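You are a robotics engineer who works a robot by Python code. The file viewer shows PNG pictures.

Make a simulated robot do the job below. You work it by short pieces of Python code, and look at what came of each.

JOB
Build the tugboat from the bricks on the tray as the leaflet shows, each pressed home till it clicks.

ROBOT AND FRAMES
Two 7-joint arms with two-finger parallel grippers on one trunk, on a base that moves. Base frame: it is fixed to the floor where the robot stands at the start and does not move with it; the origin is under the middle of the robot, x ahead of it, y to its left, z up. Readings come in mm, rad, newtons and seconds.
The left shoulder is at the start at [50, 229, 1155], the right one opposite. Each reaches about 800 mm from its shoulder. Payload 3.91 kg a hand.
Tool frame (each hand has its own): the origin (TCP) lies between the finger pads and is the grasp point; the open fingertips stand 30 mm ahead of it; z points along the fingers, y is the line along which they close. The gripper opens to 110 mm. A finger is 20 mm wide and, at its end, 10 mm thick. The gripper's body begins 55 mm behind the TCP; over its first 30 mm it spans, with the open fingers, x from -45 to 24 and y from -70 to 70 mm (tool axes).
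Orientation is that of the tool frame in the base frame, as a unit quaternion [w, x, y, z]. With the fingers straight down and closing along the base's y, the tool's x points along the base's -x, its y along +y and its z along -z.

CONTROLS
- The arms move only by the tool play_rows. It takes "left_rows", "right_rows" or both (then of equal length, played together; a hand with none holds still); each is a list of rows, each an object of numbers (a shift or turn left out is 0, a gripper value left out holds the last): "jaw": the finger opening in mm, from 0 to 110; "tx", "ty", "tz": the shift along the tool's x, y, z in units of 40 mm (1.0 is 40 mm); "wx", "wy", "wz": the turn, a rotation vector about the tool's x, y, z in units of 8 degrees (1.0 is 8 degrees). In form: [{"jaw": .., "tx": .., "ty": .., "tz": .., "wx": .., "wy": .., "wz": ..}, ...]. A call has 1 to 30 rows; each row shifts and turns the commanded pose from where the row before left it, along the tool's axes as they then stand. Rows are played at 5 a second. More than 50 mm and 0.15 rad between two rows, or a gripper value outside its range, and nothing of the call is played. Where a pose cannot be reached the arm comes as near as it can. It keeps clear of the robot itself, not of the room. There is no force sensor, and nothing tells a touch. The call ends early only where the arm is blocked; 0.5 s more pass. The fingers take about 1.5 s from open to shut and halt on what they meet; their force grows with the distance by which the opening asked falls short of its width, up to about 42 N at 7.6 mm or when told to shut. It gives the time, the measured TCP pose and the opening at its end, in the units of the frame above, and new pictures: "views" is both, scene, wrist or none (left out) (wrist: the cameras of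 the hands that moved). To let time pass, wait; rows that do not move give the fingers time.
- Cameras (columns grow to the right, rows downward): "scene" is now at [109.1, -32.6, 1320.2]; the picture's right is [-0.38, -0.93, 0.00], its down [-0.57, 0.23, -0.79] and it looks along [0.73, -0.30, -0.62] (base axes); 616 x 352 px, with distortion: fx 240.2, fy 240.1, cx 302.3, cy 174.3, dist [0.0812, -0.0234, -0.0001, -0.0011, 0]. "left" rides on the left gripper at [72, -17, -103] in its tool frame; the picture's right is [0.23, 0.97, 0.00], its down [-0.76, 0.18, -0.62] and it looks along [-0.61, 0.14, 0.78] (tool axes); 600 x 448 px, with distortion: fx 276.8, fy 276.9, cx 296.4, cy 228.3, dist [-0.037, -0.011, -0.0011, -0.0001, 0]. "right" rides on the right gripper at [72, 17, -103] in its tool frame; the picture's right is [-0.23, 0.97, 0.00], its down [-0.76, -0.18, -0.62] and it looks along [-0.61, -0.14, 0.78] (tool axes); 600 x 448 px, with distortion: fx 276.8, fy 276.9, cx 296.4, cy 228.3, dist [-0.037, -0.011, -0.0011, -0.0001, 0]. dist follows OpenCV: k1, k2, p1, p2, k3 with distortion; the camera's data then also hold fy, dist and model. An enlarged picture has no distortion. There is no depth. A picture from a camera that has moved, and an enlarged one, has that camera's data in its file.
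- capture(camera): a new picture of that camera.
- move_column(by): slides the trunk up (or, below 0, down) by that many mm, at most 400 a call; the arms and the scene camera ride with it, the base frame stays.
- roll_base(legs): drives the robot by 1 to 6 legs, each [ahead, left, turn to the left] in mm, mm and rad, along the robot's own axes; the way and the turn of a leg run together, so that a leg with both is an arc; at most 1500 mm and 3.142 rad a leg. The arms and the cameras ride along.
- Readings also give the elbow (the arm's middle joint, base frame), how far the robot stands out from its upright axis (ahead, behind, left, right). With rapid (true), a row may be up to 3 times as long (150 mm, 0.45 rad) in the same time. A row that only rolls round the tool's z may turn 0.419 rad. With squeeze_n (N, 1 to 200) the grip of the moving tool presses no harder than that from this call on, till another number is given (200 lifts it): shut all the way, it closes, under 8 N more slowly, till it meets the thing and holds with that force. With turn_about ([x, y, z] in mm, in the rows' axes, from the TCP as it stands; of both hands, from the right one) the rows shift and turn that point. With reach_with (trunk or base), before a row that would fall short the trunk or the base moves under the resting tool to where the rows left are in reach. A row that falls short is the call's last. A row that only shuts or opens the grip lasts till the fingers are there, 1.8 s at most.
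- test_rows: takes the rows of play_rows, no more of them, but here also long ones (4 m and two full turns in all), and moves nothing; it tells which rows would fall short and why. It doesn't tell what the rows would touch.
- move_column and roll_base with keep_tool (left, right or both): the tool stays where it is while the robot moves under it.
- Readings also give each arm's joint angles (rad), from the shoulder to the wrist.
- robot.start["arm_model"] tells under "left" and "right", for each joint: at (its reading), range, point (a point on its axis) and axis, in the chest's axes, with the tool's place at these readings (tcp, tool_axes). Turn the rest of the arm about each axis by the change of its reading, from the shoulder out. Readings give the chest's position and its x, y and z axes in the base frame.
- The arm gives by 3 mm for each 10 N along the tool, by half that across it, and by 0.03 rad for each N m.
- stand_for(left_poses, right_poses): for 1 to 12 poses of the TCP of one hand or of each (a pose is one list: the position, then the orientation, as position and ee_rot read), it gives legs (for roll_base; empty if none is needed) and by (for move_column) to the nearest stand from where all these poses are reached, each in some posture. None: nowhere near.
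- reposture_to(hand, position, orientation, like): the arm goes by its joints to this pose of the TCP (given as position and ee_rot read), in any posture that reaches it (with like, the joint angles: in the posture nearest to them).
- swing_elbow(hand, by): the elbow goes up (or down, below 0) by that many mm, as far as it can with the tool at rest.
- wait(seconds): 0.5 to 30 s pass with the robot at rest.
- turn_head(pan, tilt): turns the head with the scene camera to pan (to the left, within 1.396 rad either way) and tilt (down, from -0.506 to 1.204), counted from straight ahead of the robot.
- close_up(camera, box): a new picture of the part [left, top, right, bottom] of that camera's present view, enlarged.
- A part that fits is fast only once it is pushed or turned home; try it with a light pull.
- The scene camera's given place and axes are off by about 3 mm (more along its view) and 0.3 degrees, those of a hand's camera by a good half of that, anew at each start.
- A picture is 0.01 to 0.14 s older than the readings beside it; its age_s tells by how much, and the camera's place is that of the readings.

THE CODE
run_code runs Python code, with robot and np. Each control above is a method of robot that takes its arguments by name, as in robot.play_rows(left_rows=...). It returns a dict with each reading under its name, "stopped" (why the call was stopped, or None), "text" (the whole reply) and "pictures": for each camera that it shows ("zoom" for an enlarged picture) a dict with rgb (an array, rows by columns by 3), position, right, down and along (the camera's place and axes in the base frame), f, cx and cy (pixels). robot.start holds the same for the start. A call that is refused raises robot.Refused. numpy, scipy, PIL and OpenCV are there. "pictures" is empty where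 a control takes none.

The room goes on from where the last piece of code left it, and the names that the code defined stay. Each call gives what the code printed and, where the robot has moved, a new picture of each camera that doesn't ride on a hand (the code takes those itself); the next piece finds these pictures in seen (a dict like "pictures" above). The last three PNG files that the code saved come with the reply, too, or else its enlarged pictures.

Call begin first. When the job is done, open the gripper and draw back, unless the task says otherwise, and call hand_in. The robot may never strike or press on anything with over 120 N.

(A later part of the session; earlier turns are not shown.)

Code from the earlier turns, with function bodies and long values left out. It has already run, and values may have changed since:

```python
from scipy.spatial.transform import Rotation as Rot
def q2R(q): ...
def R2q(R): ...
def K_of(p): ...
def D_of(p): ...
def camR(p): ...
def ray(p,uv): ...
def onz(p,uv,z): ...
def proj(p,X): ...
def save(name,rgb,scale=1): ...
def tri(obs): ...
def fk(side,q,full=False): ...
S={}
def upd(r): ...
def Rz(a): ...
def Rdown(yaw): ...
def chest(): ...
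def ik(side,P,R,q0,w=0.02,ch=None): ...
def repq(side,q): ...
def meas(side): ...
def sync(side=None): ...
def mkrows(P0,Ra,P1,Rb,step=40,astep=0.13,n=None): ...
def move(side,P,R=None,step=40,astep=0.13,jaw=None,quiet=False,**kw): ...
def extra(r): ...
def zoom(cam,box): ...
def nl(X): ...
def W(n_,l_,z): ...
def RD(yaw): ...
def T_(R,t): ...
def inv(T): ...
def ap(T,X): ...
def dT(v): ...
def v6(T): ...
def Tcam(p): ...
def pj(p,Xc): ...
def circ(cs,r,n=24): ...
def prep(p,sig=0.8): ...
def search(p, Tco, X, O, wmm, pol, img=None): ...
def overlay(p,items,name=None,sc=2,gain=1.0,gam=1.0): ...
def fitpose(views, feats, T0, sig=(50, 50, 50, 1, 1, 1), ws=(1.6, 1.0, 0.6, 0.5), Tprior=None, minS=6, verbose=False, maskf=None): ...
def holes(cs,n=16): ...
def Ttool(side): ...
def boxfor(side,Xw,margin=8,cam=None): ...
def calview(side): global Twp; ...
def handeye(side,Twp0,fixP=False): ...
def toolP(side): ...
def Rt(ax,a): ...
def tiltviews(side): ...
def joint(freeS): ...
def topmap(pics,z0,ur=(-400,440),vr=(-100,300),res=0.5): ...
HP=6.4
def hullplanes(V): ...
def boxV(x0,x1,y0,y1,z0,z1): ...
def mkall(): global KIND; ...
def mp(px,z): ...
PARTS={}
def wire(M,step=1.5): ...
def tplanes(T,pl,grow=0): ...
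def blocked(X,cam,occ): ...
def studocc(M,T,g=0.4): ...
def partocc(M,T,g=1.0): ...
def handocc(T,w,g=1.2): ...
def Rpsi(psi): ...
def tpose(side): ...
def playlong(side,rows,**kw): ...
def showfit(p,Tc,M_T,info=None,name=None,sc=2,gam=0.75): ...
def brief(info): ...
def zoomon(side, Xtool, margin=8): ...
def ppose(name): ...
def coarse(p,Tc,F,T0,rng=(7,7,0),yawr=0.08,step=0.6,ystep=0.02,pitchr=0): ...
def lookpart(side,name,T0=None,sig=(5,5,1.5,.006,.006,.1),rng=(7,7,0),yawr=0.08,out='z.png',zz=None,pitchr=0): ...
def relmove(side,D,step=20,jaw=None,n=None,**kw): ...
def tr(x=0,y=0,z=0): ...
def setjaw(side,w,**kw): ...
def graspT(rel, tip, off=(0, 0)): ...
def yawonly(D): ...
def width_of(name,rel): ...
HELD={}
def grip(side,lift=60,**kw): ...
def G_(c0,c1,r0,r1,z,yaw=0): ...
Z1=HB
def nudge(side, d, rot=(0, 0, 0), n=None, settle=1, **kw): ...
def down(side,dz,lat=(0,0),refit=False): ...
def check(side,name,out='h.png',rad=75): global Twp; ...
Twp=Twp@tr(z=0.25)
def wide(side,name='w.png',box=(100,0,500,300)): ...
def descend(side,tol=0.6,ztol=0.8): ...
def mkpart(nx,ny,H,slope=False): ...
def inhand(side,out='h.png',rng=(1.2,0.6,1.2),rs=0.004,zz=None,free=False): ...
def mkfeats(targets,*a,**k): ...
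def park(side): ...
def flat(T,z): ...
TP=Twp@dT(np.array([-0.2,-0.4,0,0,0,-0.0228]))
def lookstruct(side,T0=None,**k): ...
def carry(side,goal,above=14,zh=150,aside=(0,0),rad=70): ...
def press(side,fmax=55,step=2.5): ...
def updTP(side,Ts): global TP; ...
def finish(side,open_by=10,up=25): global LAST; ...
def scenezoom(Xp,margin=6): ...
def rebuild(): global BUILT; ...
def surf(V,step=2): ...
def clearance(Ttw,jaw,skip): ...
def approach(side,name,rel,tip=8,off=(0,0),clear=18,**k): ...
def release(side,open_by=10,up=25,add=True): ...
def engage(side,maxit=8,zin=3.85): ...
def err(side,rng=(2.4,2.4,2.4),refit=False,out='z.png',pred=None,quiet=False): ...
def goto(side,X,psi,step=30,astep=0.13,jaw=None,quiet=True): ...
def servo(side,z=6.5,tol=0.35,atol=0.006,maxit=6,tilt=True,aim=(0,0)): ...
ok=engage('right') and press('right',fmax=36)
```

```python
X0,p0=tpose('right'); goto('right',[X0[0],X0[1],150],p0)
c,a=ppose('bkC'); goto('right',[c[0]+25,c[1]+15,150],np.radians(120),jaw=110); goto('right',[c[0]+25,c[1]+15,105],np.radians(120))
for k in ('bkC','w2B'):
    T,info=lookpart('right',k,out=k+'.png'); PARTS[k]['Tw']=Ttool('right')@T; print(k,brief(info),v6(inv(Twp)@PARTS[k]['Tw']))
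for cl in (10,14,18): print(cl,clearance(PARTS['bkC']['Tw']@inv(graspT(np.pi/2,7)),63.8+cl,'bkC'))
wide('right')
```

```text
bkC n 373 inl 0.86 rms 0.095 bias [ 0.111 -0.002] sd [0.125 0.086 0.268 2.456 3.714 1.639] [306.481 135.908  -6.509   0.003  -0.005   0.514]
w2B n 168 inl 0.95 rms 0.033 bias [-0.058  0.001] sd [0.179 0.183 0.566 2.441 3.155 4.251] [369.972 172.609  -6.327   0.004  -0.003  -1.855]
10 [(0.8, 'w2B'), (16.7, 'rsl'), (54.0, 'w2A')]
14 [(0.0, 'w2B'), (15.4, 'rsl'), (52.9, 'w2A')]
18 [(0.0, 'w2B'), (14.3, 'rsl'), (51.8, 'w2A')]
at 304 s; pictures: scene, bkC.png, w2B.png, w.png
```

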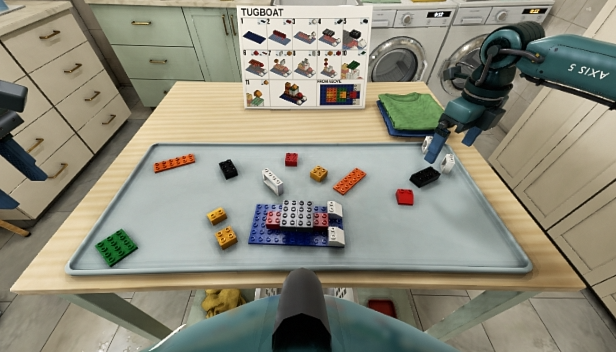

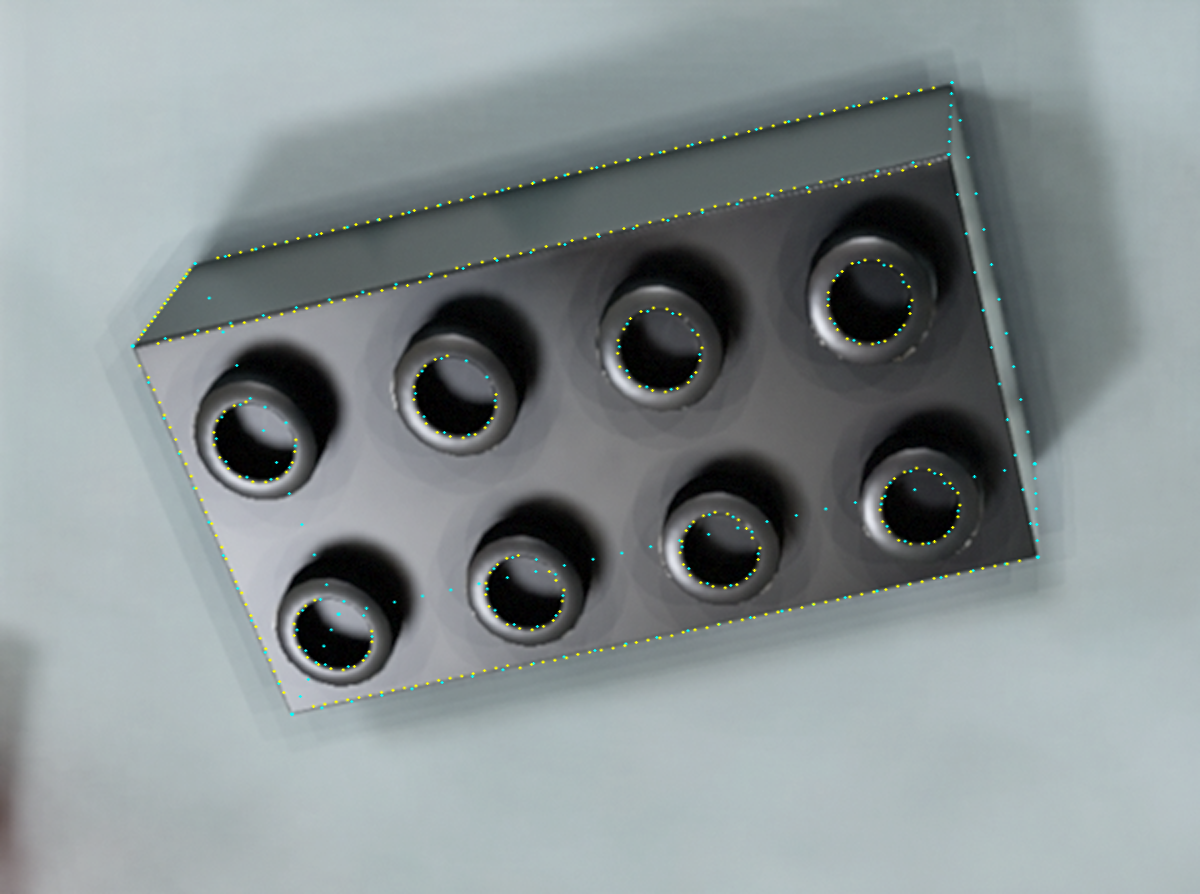

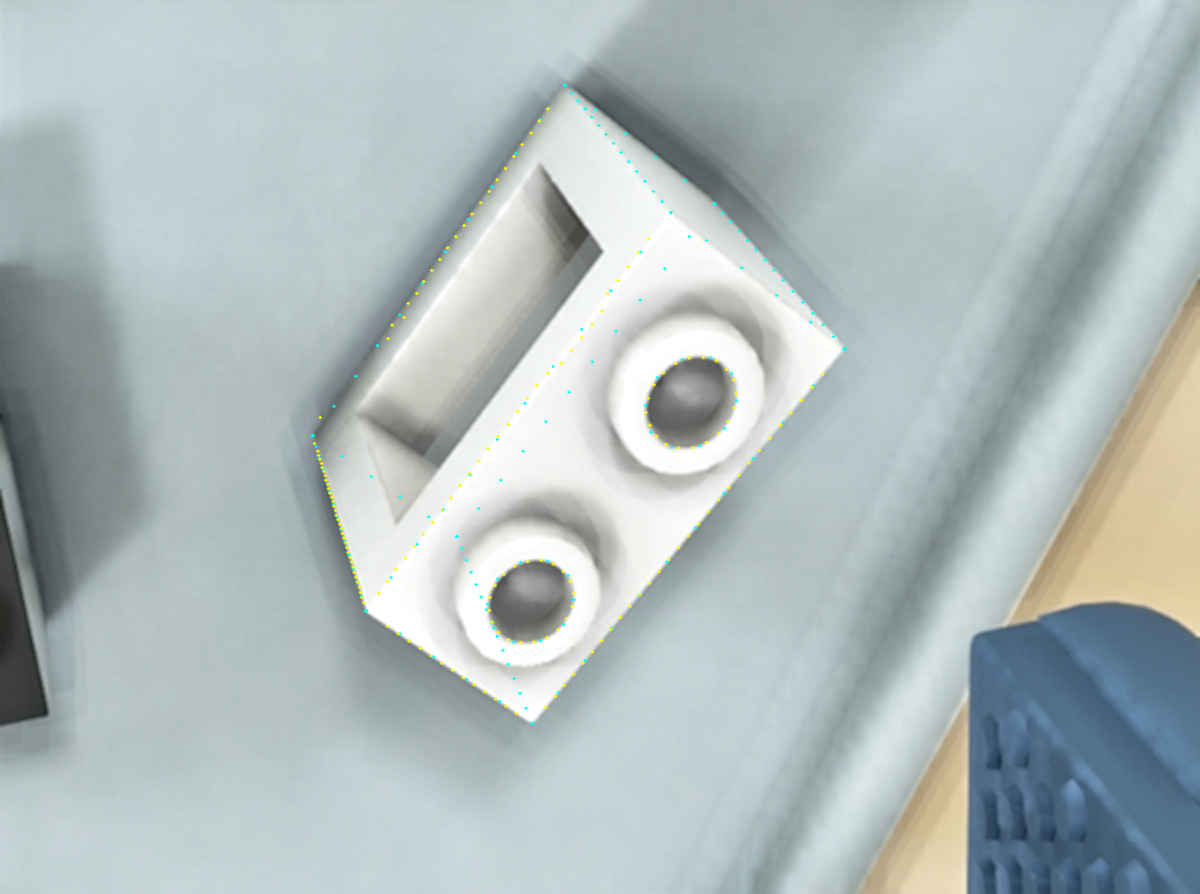

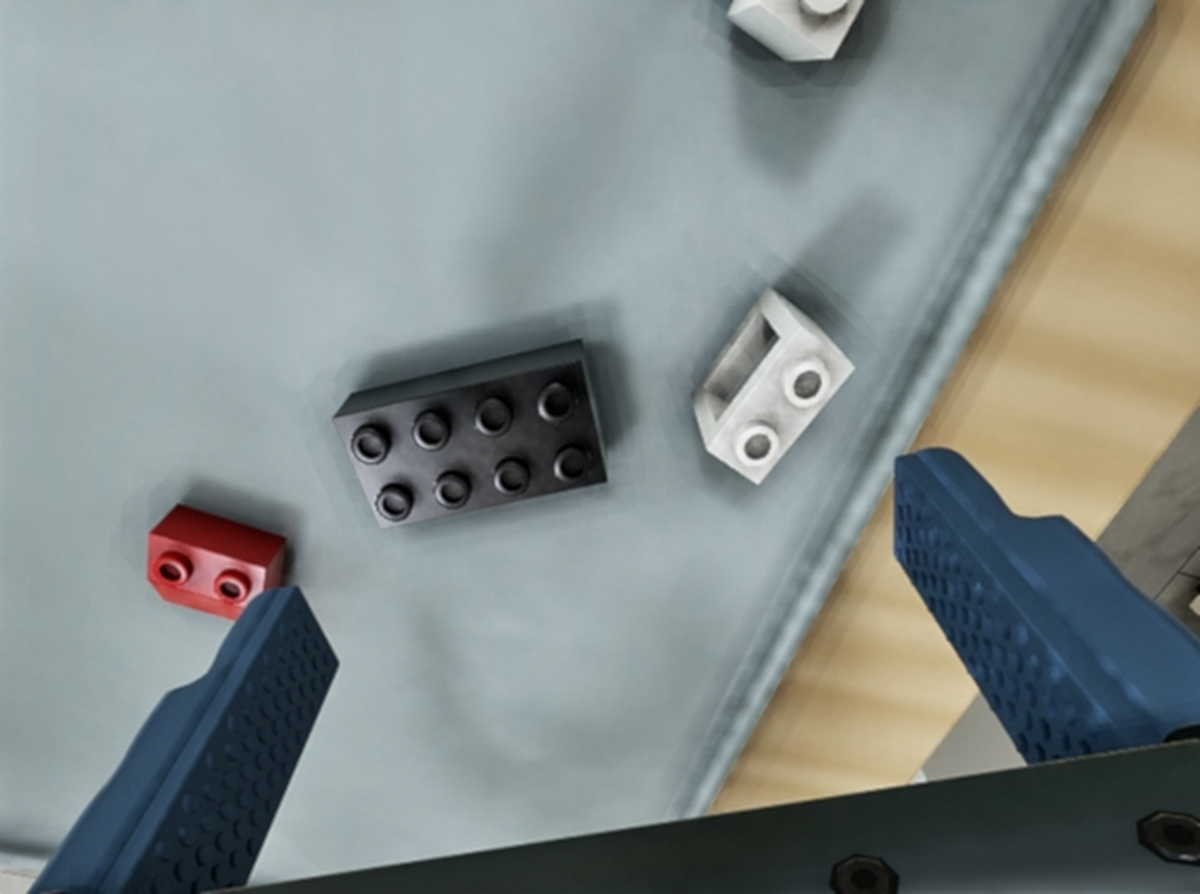

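```python
def putdown(side,u,v,psi,zh=110,open_by=14):
    h=HELD[side]; name=h['name']; zt=-HP+h['T'][2,3]
    X0,p0=tpose(side); goto(side,[X0[0],X0[1],max(zh,X0[2])],p0); goto(side,[u,v,max(zh,X0[2])],psi); goto(side,[u,v,zt+8],psi)
    X0,p0=tpose(side); relmove(side,tr(z=X0[2]-zt+1.0),step=3); playlong(side,[dict(tx=0)]*2); print('set down at',tpose(side)[0],'want z',zt)
    PARTS[name]['Tw']=flat(Ttool(side)@h['T'],Twp[2,3]-HP); PARTS[name]['state']='tray'
    setjaw(side,min(110,S[side+'_width']+1.5+open_by)); relmove(side,tr(z=-45),step=10); playlong(side,[dict(tx=0)]*2); HELD.pop(side)
    T,info=lookpart(side,name,rng=(3,3,0),yawr=0.04); PARTS[name]['Tw']=Ttool(side)@T; print(name,'now',v6(inv(Twp)@PARTS[name]['Tw']),brief(info))
approach('right','bkC',np.pi,tip=7,clear=16,zh=105)
descend('right'); grip('right')
putdown('right',290,-5,np.radians(195))
```

```text
clearance [(48.7, 'w2B'), (56.1, 'rsl'), (67.8, 'w2A')]
right at [305.816 134.303  63.15 ] off [-0.519 -1.469 -1.8  ] psi 209.5 w 48.1 q [1.6, 0.857, -1.721, 1.454, -1.539, 1.447, -1.477]
look n 307 inl 0.99 rms 0.058 bias [ 0.021 -0.003] sd [0.092 0.092 0.176 4.062 2.355 1.485] [306.645 135.573  -8.043   0.004  -0.005   0.518]
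  above [ 0.456 -0.043 26.387  0.006]
  low [-1.426 -1.03   2.974 -0.004] inl 0.95
  low [-0.139 -0.33   0.515 -0.005] inl 0.92
  in hand: off nominal [-0.29   0.111  0.518] [-1.015 -2.148 -0.5  ] w 29.8 n 272 inl 0.91 rms 0.069 [ 0.032 -0.002]
  in hand: off nominal [-0.298  0.089  0.522] [-0.625 -2.295 -0.618] w 29.8 n 277 inl 0.92 rms 0.066 [ 0.031 -0.003]
set down at [290.021  -3.486  30.55 ] want z 31.121713417149643
bkC now [291.444  -2.591  -6.902   0.001  -0.004   0.259] n 314 inl 0.98 rms 0.055 bias [ 0.004 -0.002] sd [0.089 0.093 0.185 4.098 2.355 1.455]
at 322 s; pictures: scene, h.png, z.png
```

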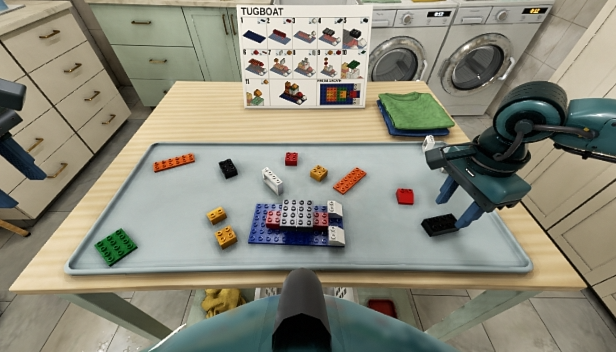

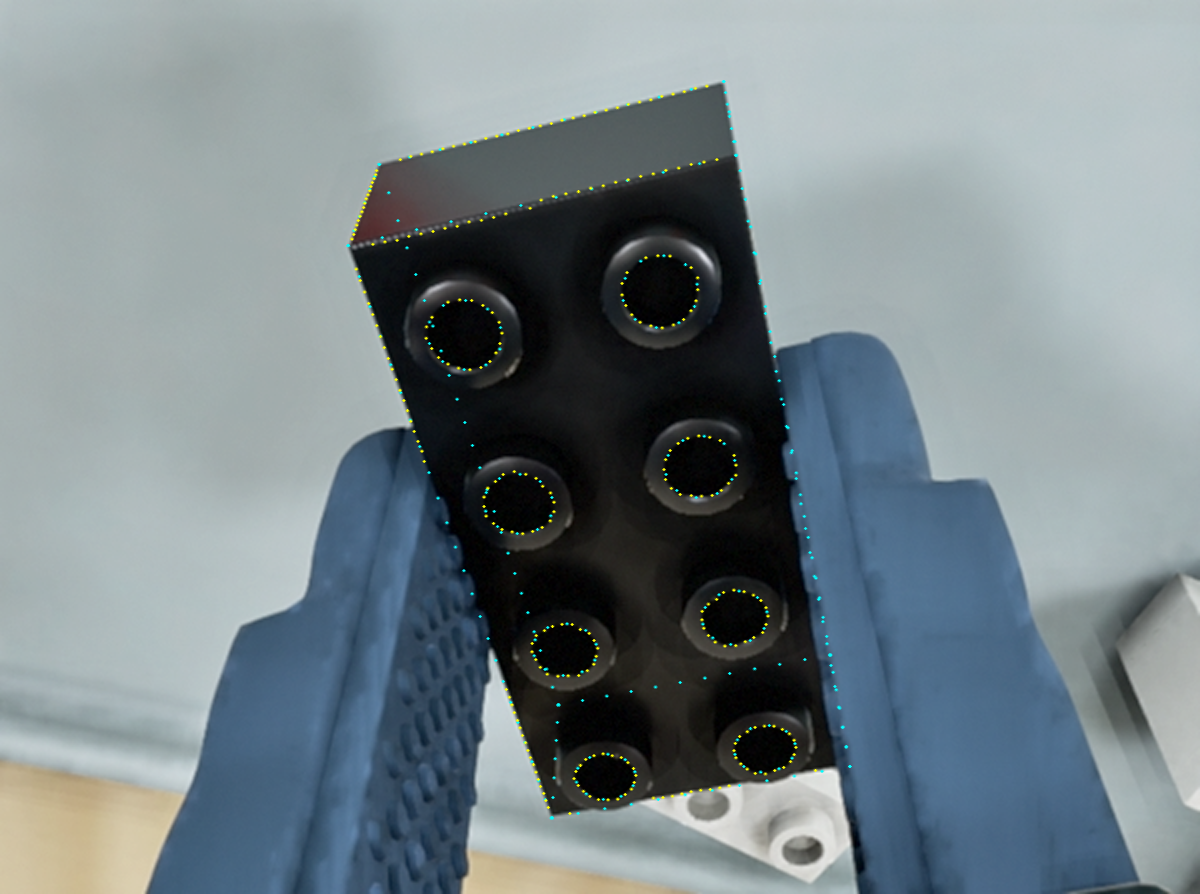

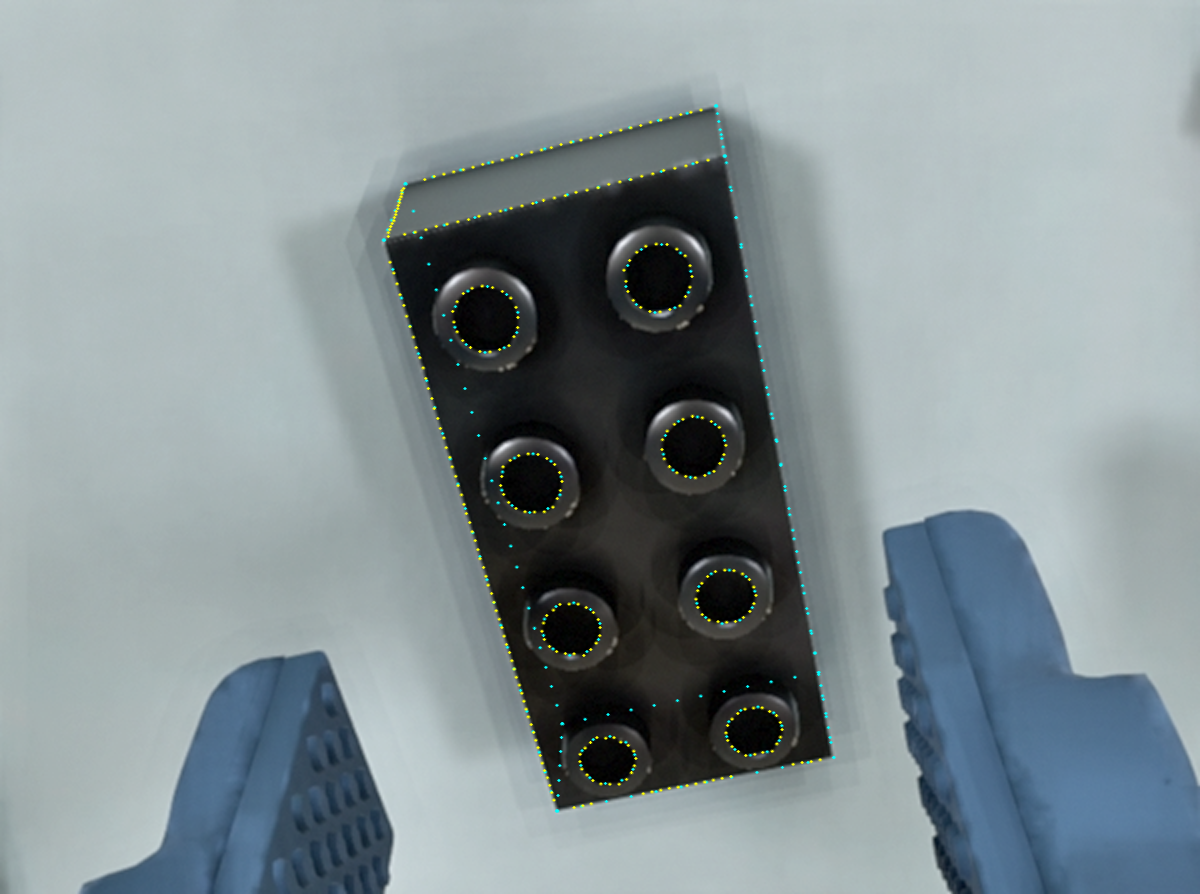

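```python
approach('right','bkC',np.pi/2,tip=7,clear=16,zh=90)
descend('right'); grip('right'); HELD['right']['bias']=(0.3,0,-0.35)
g=G_(2,3,1,4,Z1,np.pi/2); print('clear at goal',clearance(TP@g@inv(HELD['right']['T']),76,'bkC'))
carry('right',g,aside=(-3,0),rad=60)
servo('right')
ok=engage('right') and press('right',fmax=36)
if ok: finish('right')
```

```text
clearance [(52.5, 'rsl'), (133.7, 'w2B'), (140.8, 'wsB')]
right at [292.89   -4.005  66.45 ] off [ 1.604 -1.358  1.5  ] psi 104.8 w 79.5 q [1.592, 1.175, -1.71, 2.07, -1.618, 1.459, 0.653]
look n 397 inl 0.93 rms 0.071 bias [ 0.092 -0.005] sd [0.068 0.072 0.153 2.44  3.466 1.873] [291.302  -4.433  -6.12   -0.001  -0.002   0.264]
  above [-0.523 -0.434 27.282 -0.006]
  low [ 0.613 -0.32   2.282  0.004] inl 0.95
  low [-1.186  0.188  0.925  0.005] inl 0.95
  low [ 0.543  0.008 -0.106  0.005] inl 0.94
  in hand: off nominal [ 0.468 -0.037  0.007] [-0.623  0.193 -0.878] w 62.2 n 347 inl 0.93 rms 0.079 [ 0.077 -0.005]
  in hand: off nominal [ 0.506 -0.008 -0.089] [-0.644  0.11  -0.603] w 62.2 n 342 inl 0.96 rms 0.100 [ 0.064 -0.006]
clear at goal [(8.5, 'bkB'), (21.6, 'base'), (22.4, 'redA')]
right at [-55.972  -5.36   69.45 ] off [ 0.405 -0.947 -0.661] psi 178.3 w 62.2 q [1.573, 0.086, -1.658, 1.623, -1.581, 1.484, 0.012]
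  in hand: off nominal [ 0.519  0.026 -0.119] [ 0.049 -2.238 -1.484] w 62.2 n 348 inl 0.84 rms 0.101 [0.016 0.001]
err [-3.846 -2.415 14.098 11.849 -4.983 -1.258] | n 528 inl 0.93 rms 0.092 read [-55.878  -5.325  69.55 ]
err [-1.383  0.284  6.246  1.878 -1.283 -1.769] | n 469 inl 0.91 rms 0.098 read [-53.954  -2.78   61.35 ]
err [-0.241  0.211  6.164  2.695 -1.341 -1.508] | n 506 inl 0.89 rms 0.103 read [-53.499  -2.287  62.15 ]
aligned
err [-0.268  0.305  5.744  3.054 -0.703 -1.473] | n 509 inl 0.85 rms 0.105 read [-52.291  -3.22   62.05 ]
      commanded z 4.9  -> about 3 N
err [-0.234  0.34   4.592  2.447 -1.286 -1.598] | n 503 inl 0.86 rms 0.094 read [-51.8    -2.821  60.45 ]
      commanded z 3.6  -> about 3 N
err [ 0.201 -0.082  3.343  2.215  1.004  1.114] | n 472 inl 0.83 rms 0.110 read [-51.717  -3.324  58.35 ]
      commanded z 2.9  -> about 2 N
engaged
  in hand: off nominal [ 0.542  0.048 -0.163] [-0.606 -0.428 -1.034] w 62.2 n 355 inl 0.84 rms 0.121 [0.007 0.   ]
err [ 0.127 -0.088  3.151  5.294  1.406 -0.85 ] | n 452 inl 0.86 rms 0.094 read [-51.704  -3.64   58.15 ]
      commanded z 0.4  -> about 9 N
  in hand: off nominal [ 0.54   0.035 -0.148] [-0.262  0.529 -1.292] w 62.2 n 356 inl 0.84 rms 0.124 [ 0.015 -0.   ]
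err [ 0.132 -0.086  2.53   5.198  3.345 -0.482] | n 458 inl 0.83 rms 0.112 read [-52.152  -2.74   57.85 ]
      commanded z -2.1  -> about 15 N
  in hand: off nominal [ 0.478  0.032 -0.086] [-0.522 -1.075 -1.186] w 62.2 n 349 inl 0.83 rms 0.110 [ 0.012 -0.001]
err [ 0.205 -0.056 -0.1    7.765  3.028 -0.916] | n 445 inl 0.86 rms 0.105 read [-52.892  -1.63   55.05 ]
      commanded z -4.6  -> about 15 N
  in hand: off nominal [ 0.479  0.033 -0.098] [-0.508 -1.82  -0.893] w 62.2 n 344 inl 0.81 rms 0.110 [ 0.016 -0.001]
err [ 0.2   -0.067 -0.15   5.773  2.328 -0.636] | n 437 inl 0.88 rms 0.110 read [-52.834  -1.501  55.05 ]
      commanded z -7.1  -> about 23 N
  in hand: off nominal [ 0.476  0.033 -0.094] [-0.598 -1.783 -0.933] w 62.2 n 348 inl 0.81 rms 0.110 [ 0.013 -0.001]
err [ 0.187 -0.075 -0.168  4.776  1.034 -0.543] | n 432 inl 0.89 rms 0.111 read [-52.927  -1.536  54.95 ]
      commanded z -9.6  -> about 31 N
home
   plate now [-5.946 -2.786 -0.029]
check bkC [ 0.405  0.066 -0.369  5.239 -9.735  0.922] n 338 inl 0.93 rms 0.068 bias [-0.006 -0.002] sd [0.089 0.079 0.173 2.983 4.337 2.074]
   plate moved [ -5.377  -3.034  -0.824  -1.492   0.547 -28.109]
   plate now [-5.377 -3.034 -0.028]
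at 350 s; pictures: scene, z.png, h.png
```

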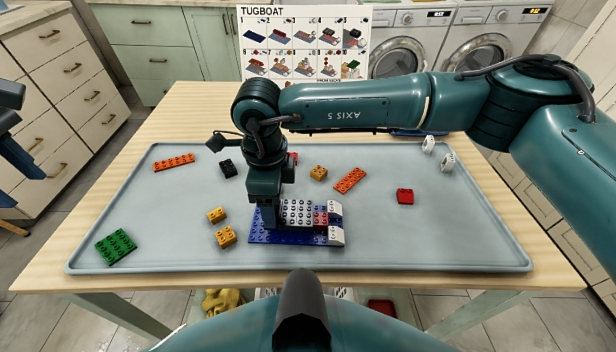

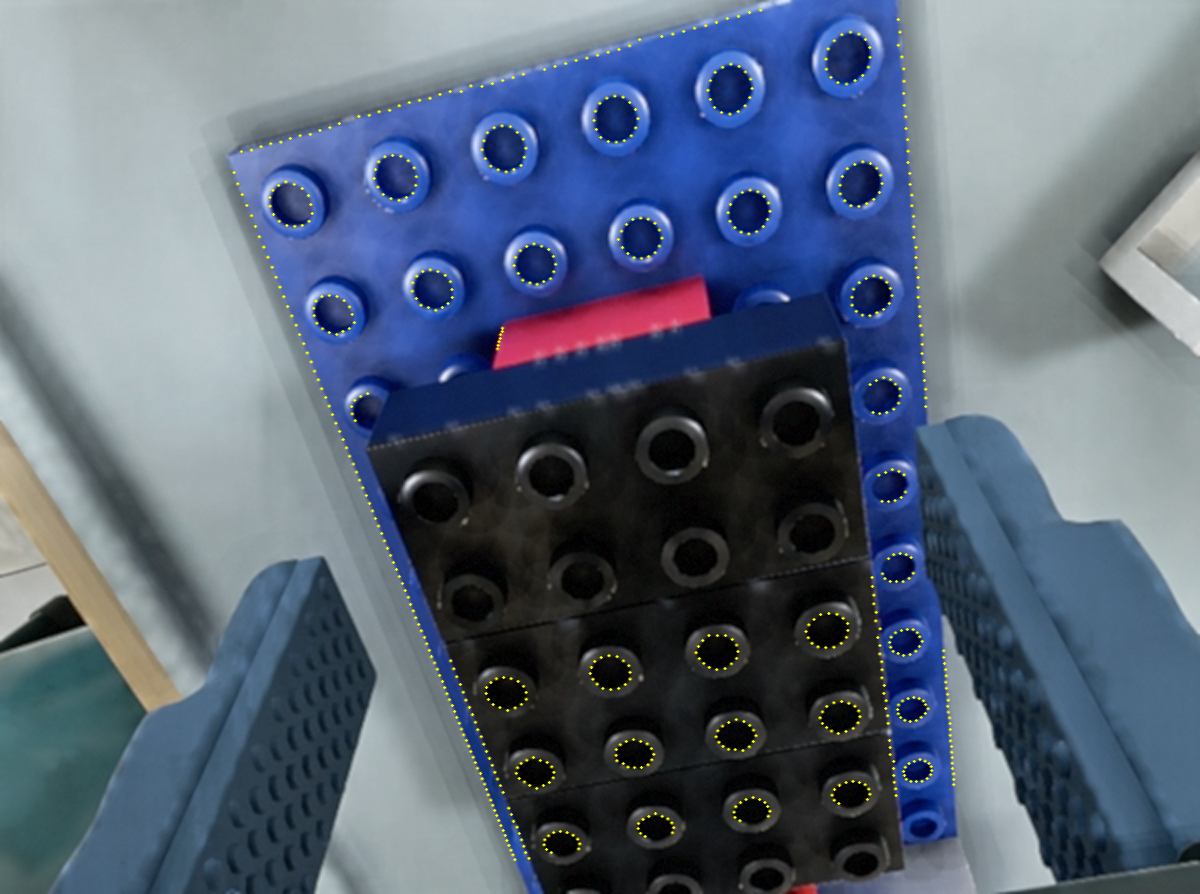

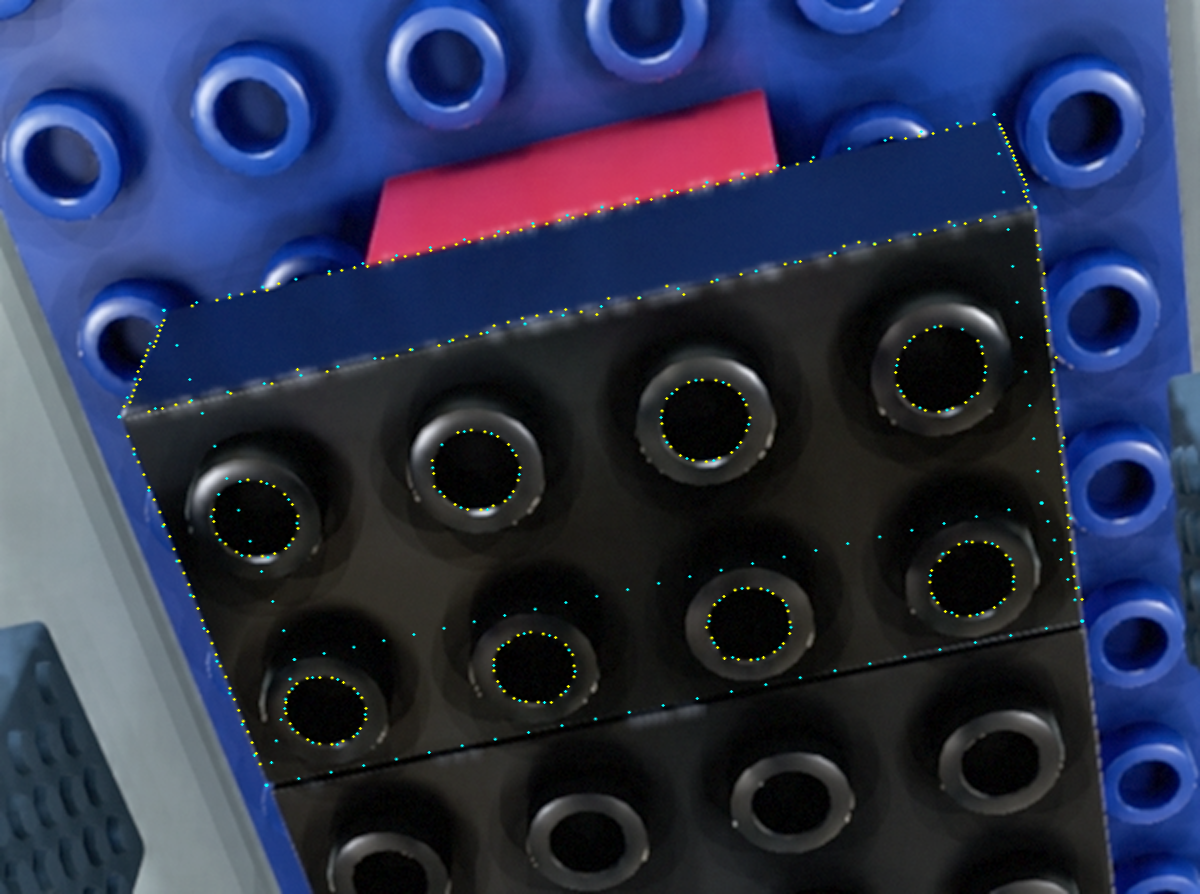

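```python
park('right')
approach('left','bk3',0,tip=8,off=(-6,0),clear=16)
descend('left'); grip('left'); HELD['left']['bias']=(0.25,0,-0.3)
g=G_(8,10,2,3,Z1,0); print('clear at goal',clearance(TP@g@inv(HELD['left']['T']),44,'bk3'))
carry('left',g,aside=(3,0),rad=65)
```

```text
clearance [(69.7, 'orA'), (73.9, 'win4'), (99.5, 'ysl')]
left at [-192.932  160.098   63.15 ] off [-3.464  0.659 -1.8  ] psi -57.7 w 48.4 q [1.415, 0.56, -1.429, 1.286, -1.716, 1.587, -1.874]
look n 251 inl 0.91 rms 0.068 bias [ 0.056 -0.002] sd [0.096 0.105 0.224 4.382 2.948 2.266] [-189.39   152.661   -6.325    0.      -0.001   -1.009]
  above [-0.177  0.965 24.533  0.003]
  low [-0.868  0.115  3.442  0.001] inl 0.90
  low [-0.309  0.343  1.122  0.002] inl 0.89
  low [ 0.262 -0.68   0.098  0.002] inl 0.89
  low [ 0.028  0.587  1.039 -0.007] inl 0.89
  low [ 0.639 -0.42  -0.046  0.003] inl 0.90
  in hand: off nominal [ 0.697  0.061 -0.06 ] [ 0.089 -1.281 -0.119] w 30.3 n 224 inl 0.87 rms 0.076 [ 0.035 -0.003]
  in hand: off nominal [0.655 0.096 0.025] [-0.558 -2.004  0.373] w 30.3 n 223 inl 0.88 rms 0.075 [ 0.029 -0.002]
clear at goal [(6.0, 'wsA'), (6.1, 'wsB'), (7.1, 'redB')]
left at [45.888 -5.017 71.45 ] off [-0.984 -0.587  0.238] psi -1.3 w 30.3 q [1.436, 0.154, -1.513, 1.674, -1.691, 1.628, -0.093]
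  in hand: off nominal [ 0.878 -0.045 -0.554] [ 0.387 -3.293 -0.83 ] w 30.3 n 214 inl 0.94 rms 0.073 [ 0.031 -0.   ]
err [ 2.399  2.019 15.011 -4.533  9.509  6.532] | n 414 inl 0.88 rms 0.103 read [45.982 -4.982 71.65 ]
at 375 s; pictures: scene, h.png, z.png
```

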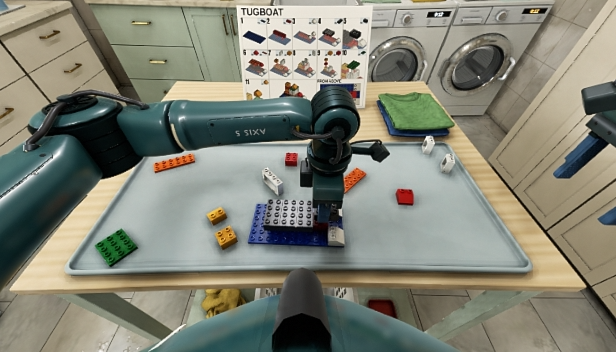

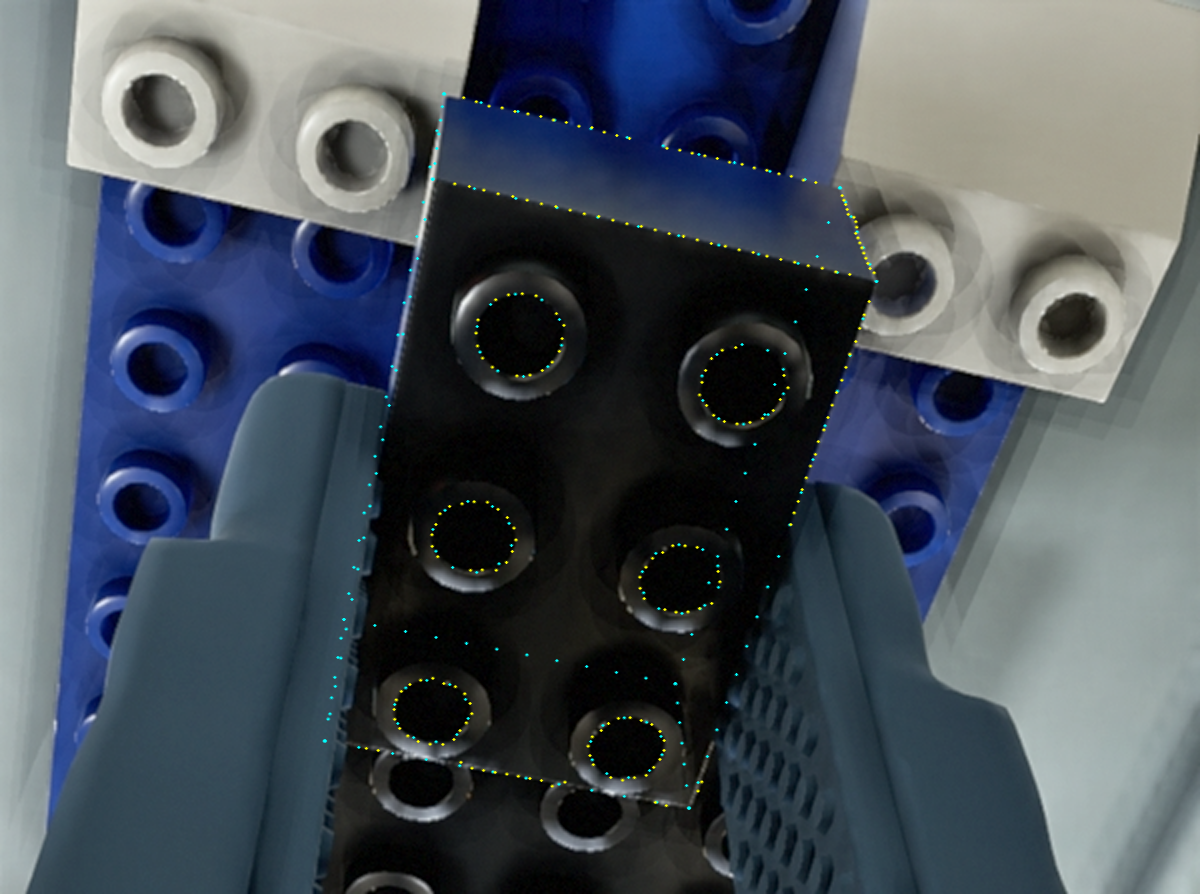

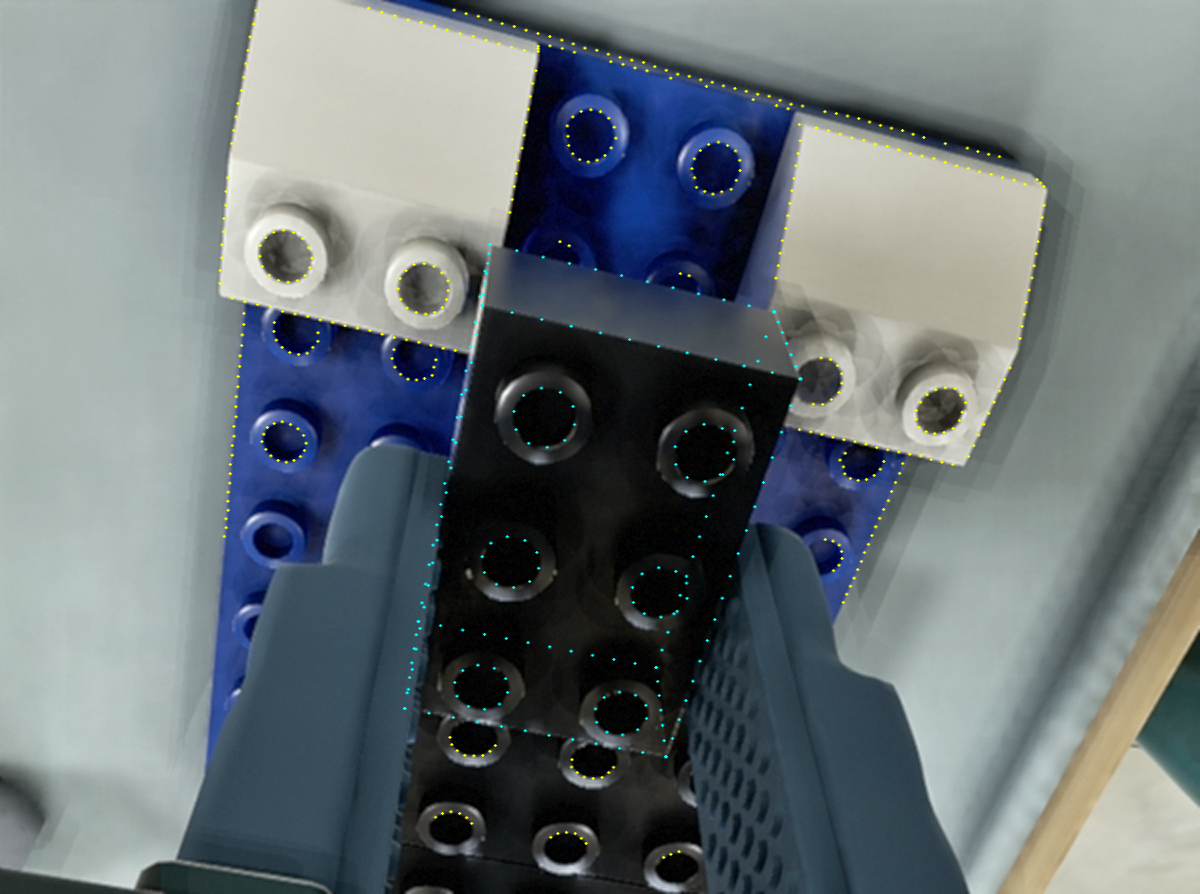

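```python
HELD['left']['bias']=(0.05,0,0); err('left')
servo('left')
ok=engage('left') and press('left',fmax=36)
if ok: finish('left',open_by=8)
```

```text
err [ 2.195  2.014 14.705 -4.626  9.468  6.637] | n 414 inl 0.89 rms 0.103 read [45.982 -4.982 71.65 ]
err [ 0.566  0.234  7.308 -3.239  9.425 -3.054] | n 399 inl 0.89 rms 0.093 read [44.283 -4.448 63.85 ]
err [ 0.65  -0.82   6.27  -3.117  9.311 -2.699] | n 396 inl 0.91 rms 0.095 read [44.263 -5.525 63.65 ]
err [-0.438  0.23   6.255 -3.896  9.713 -2.553] | n 400 inl 0.93 rms 0.096 read [43.618 -5.234 62.95 ]
err [-0.415  0.194  6.299 -3.342  9.365 -2.575] | n 401 inl 0.92 rms 0.087 read [43.618 -5.234 63.05 ]
err [-0.353 -0.905  6.236 -2.653  8.982 -3.079] | n 398 inl 0.93 rms 0.084 read [43.292 -5.785 62.65 ]
err [ 0.498  0.331  6.104 -3.944  9.291 -2.154] | n 402 inl 0.92 rms 0.087 read [44.167 -4.706 63.35 ]
err [ 0.084  0.22   5.785 -3.068  9.186 -2.675] | n 393 inl 0.92 rms 0.094 read [42.847 -5.739 61.45 ]
      commanded z 4.8  -> about 3 N
err [-0.334 -0.467  4.097 -3.164  8.486 -2.778] | n 397 inl 0.91 rms 0.089 read [43.818 -5.479 59.55 ]
      commanded z 3.5  -> about 2 N
err [-0.011  0.082  3.339 -2.929  9.418 -1.088] | n 399 inl 0.92 rms 0.103 read [43.818 -5.479 60.55 ]
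      commanded z 2.7  -> about 2 N
engaged
  in hand: off nominal [ 0.929 -0.008 -0.658] [-1.11  -3.213 -0.585] w 30.3 n 217 inl 0.95 rms 0.082 [ 0.033 -0.001]
err [ 0.016  0.012  3.046 -2.286  8.881 -1.958] | n 396 inl 0.90 rms 0.092 read [43.818 -5.479 60.25 ]
      commanded z 0.2  -> about 10 N
  in hand: off nominal [ 0.919 -0.001 -0.63 ] [-1.006 -3.358 -0.398] w 30.3 n 220 inl 0.95 rms 0.077 [ 0.027 -0.   ]
err [ 0.029  0.044  2.683 -4.901  9.299 -2.471] | n 397 inl 0.93 rms 0.100 read [44.766 -5.441 59.75 ]
      commanded z -2.3  -> about 17 N
  in hand: off nominal [ 0.895  0.018 -0.531] [-1.098 -2.963 -0.347] w 30.3 n 218 inl 0.94 rms 0.070 [ 0.032 -0.001]
err [ 0.014  0.037  0.03  -3.597  8.272 -2.142] | n 397 inl 0.92 rms 0.097 read [44.546 -6.273 56.75 ]
      commanded z -4.8  -> about 16 N
  in hand: off nominal [ 0.898  0.024 -0.535] [-1.201 -2.707 -0.552] w 30.3 n 218 inl 0.95 rms 0.076 [ 0.03 -0.  ]
err [ 0.019  0.052  0.025 -3.038  6.753 -2.074] | n 395 inl 0.92 rms 0.089 read [44.604 -6.144 56.75 ]
      commanded z -7.3  -> about 24 N
  in hand: off nominal [ 0.903  0.017 -0.557] [-1.189 -2.878 -0.521] w 30.3 n 215 inl 0.95 rms 0.071 [ 0.029 -0.   ]
err [ 0.033  0.055 -0.046  1.073  5.6   -2.038] | n 396 inl 0.93 rms 0.097 read [44.546 -6.273 56.55 ]
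      commanded z -9.8  -> about 33 N
home
   plate now [-4.621 -4.951 -0.03 ]
check bk3 [-0.025 -0.171  0.1   -7.55   8.765  1.157] n 244 inl 0.93 rms 0.082 bias [ 0.027 -0.   ] sd [0.101 0.142 0.24  6.28  2.982 2.452]
   plate moved [ -2.934  -3.283  -0.025   1.068  -2.269 -27.667]
   plate now [-2.934 -3.283 -0.028]
at 386 s; pictures: scene, z.png, h.png
```

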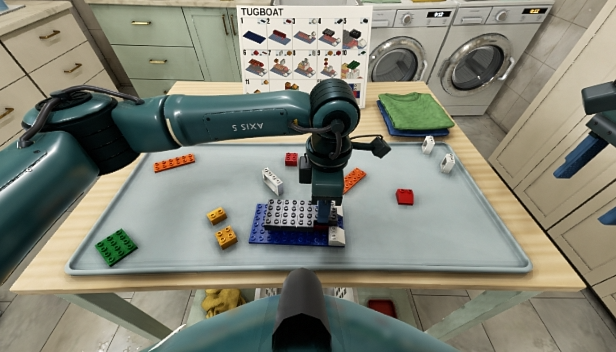

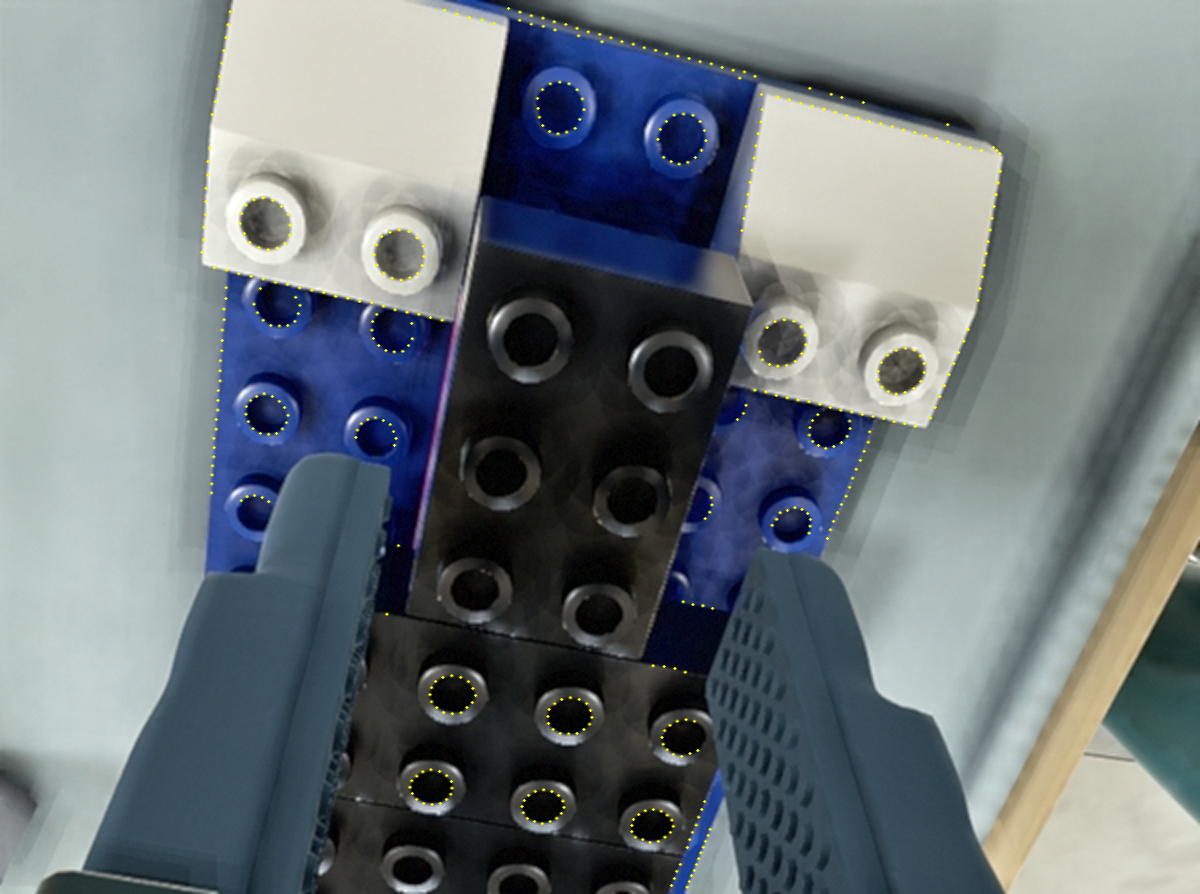

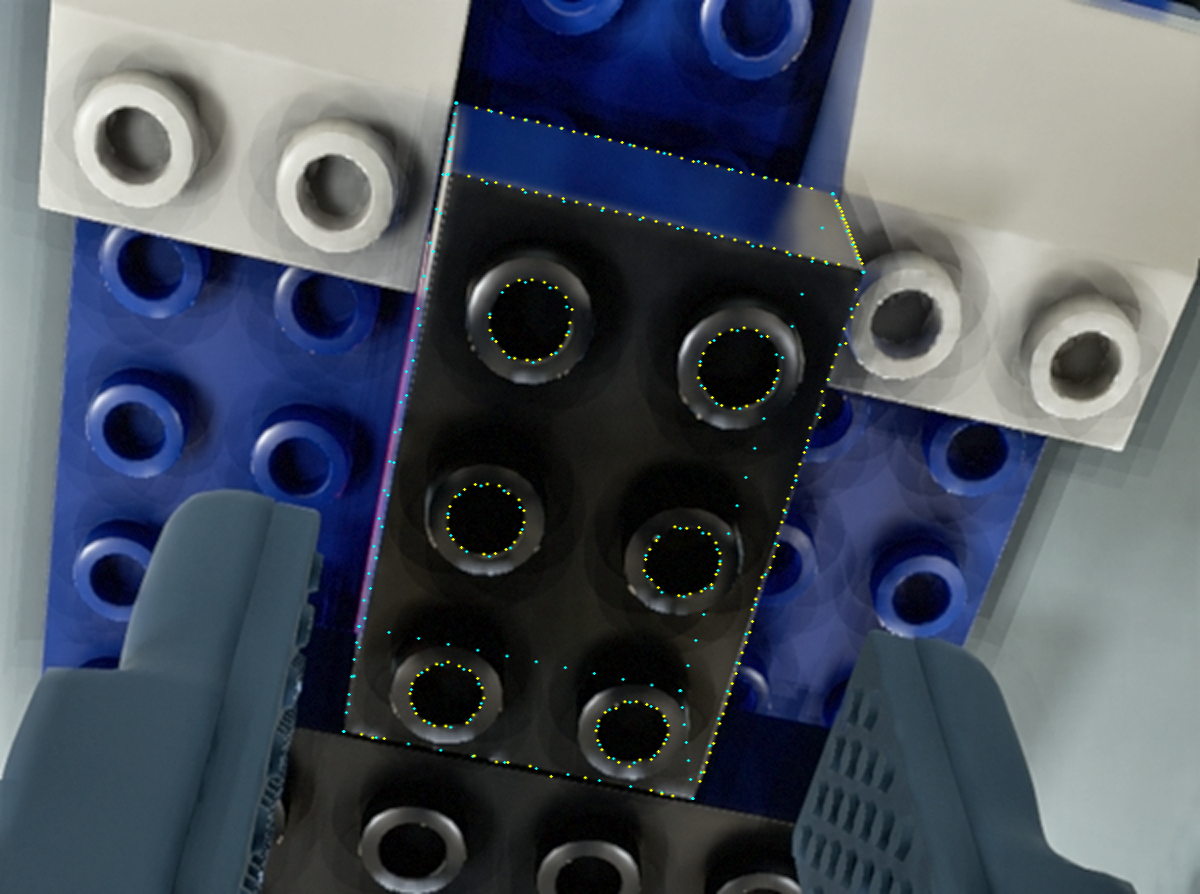

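```python
park('left')
approach('right','orB',np.pi/2,tip=1.8,clear=14); wide('right')
```

```text
clearance [(17.9, 'wsB'), (21.9, 'base'), (39.8, 'y2')]
right at [123.212 123.854  54.75 ] off [-0.861  1.492  2.6  ] psi 136.1 w 109.2 q [1.499, 0.482, -1.6, 1.456, -1.628, 1.501, 0.185]
look n 555 inl 1.00 rms 0.072 bias [-0.039 -0.006] sd [0.029 0.059 0.112 3.021 2.618 1.225] [122.854 125.154  -6.612  -0.004  -0.002   0.812]
at 395 s; pictures: scene, z.png, w.png
```

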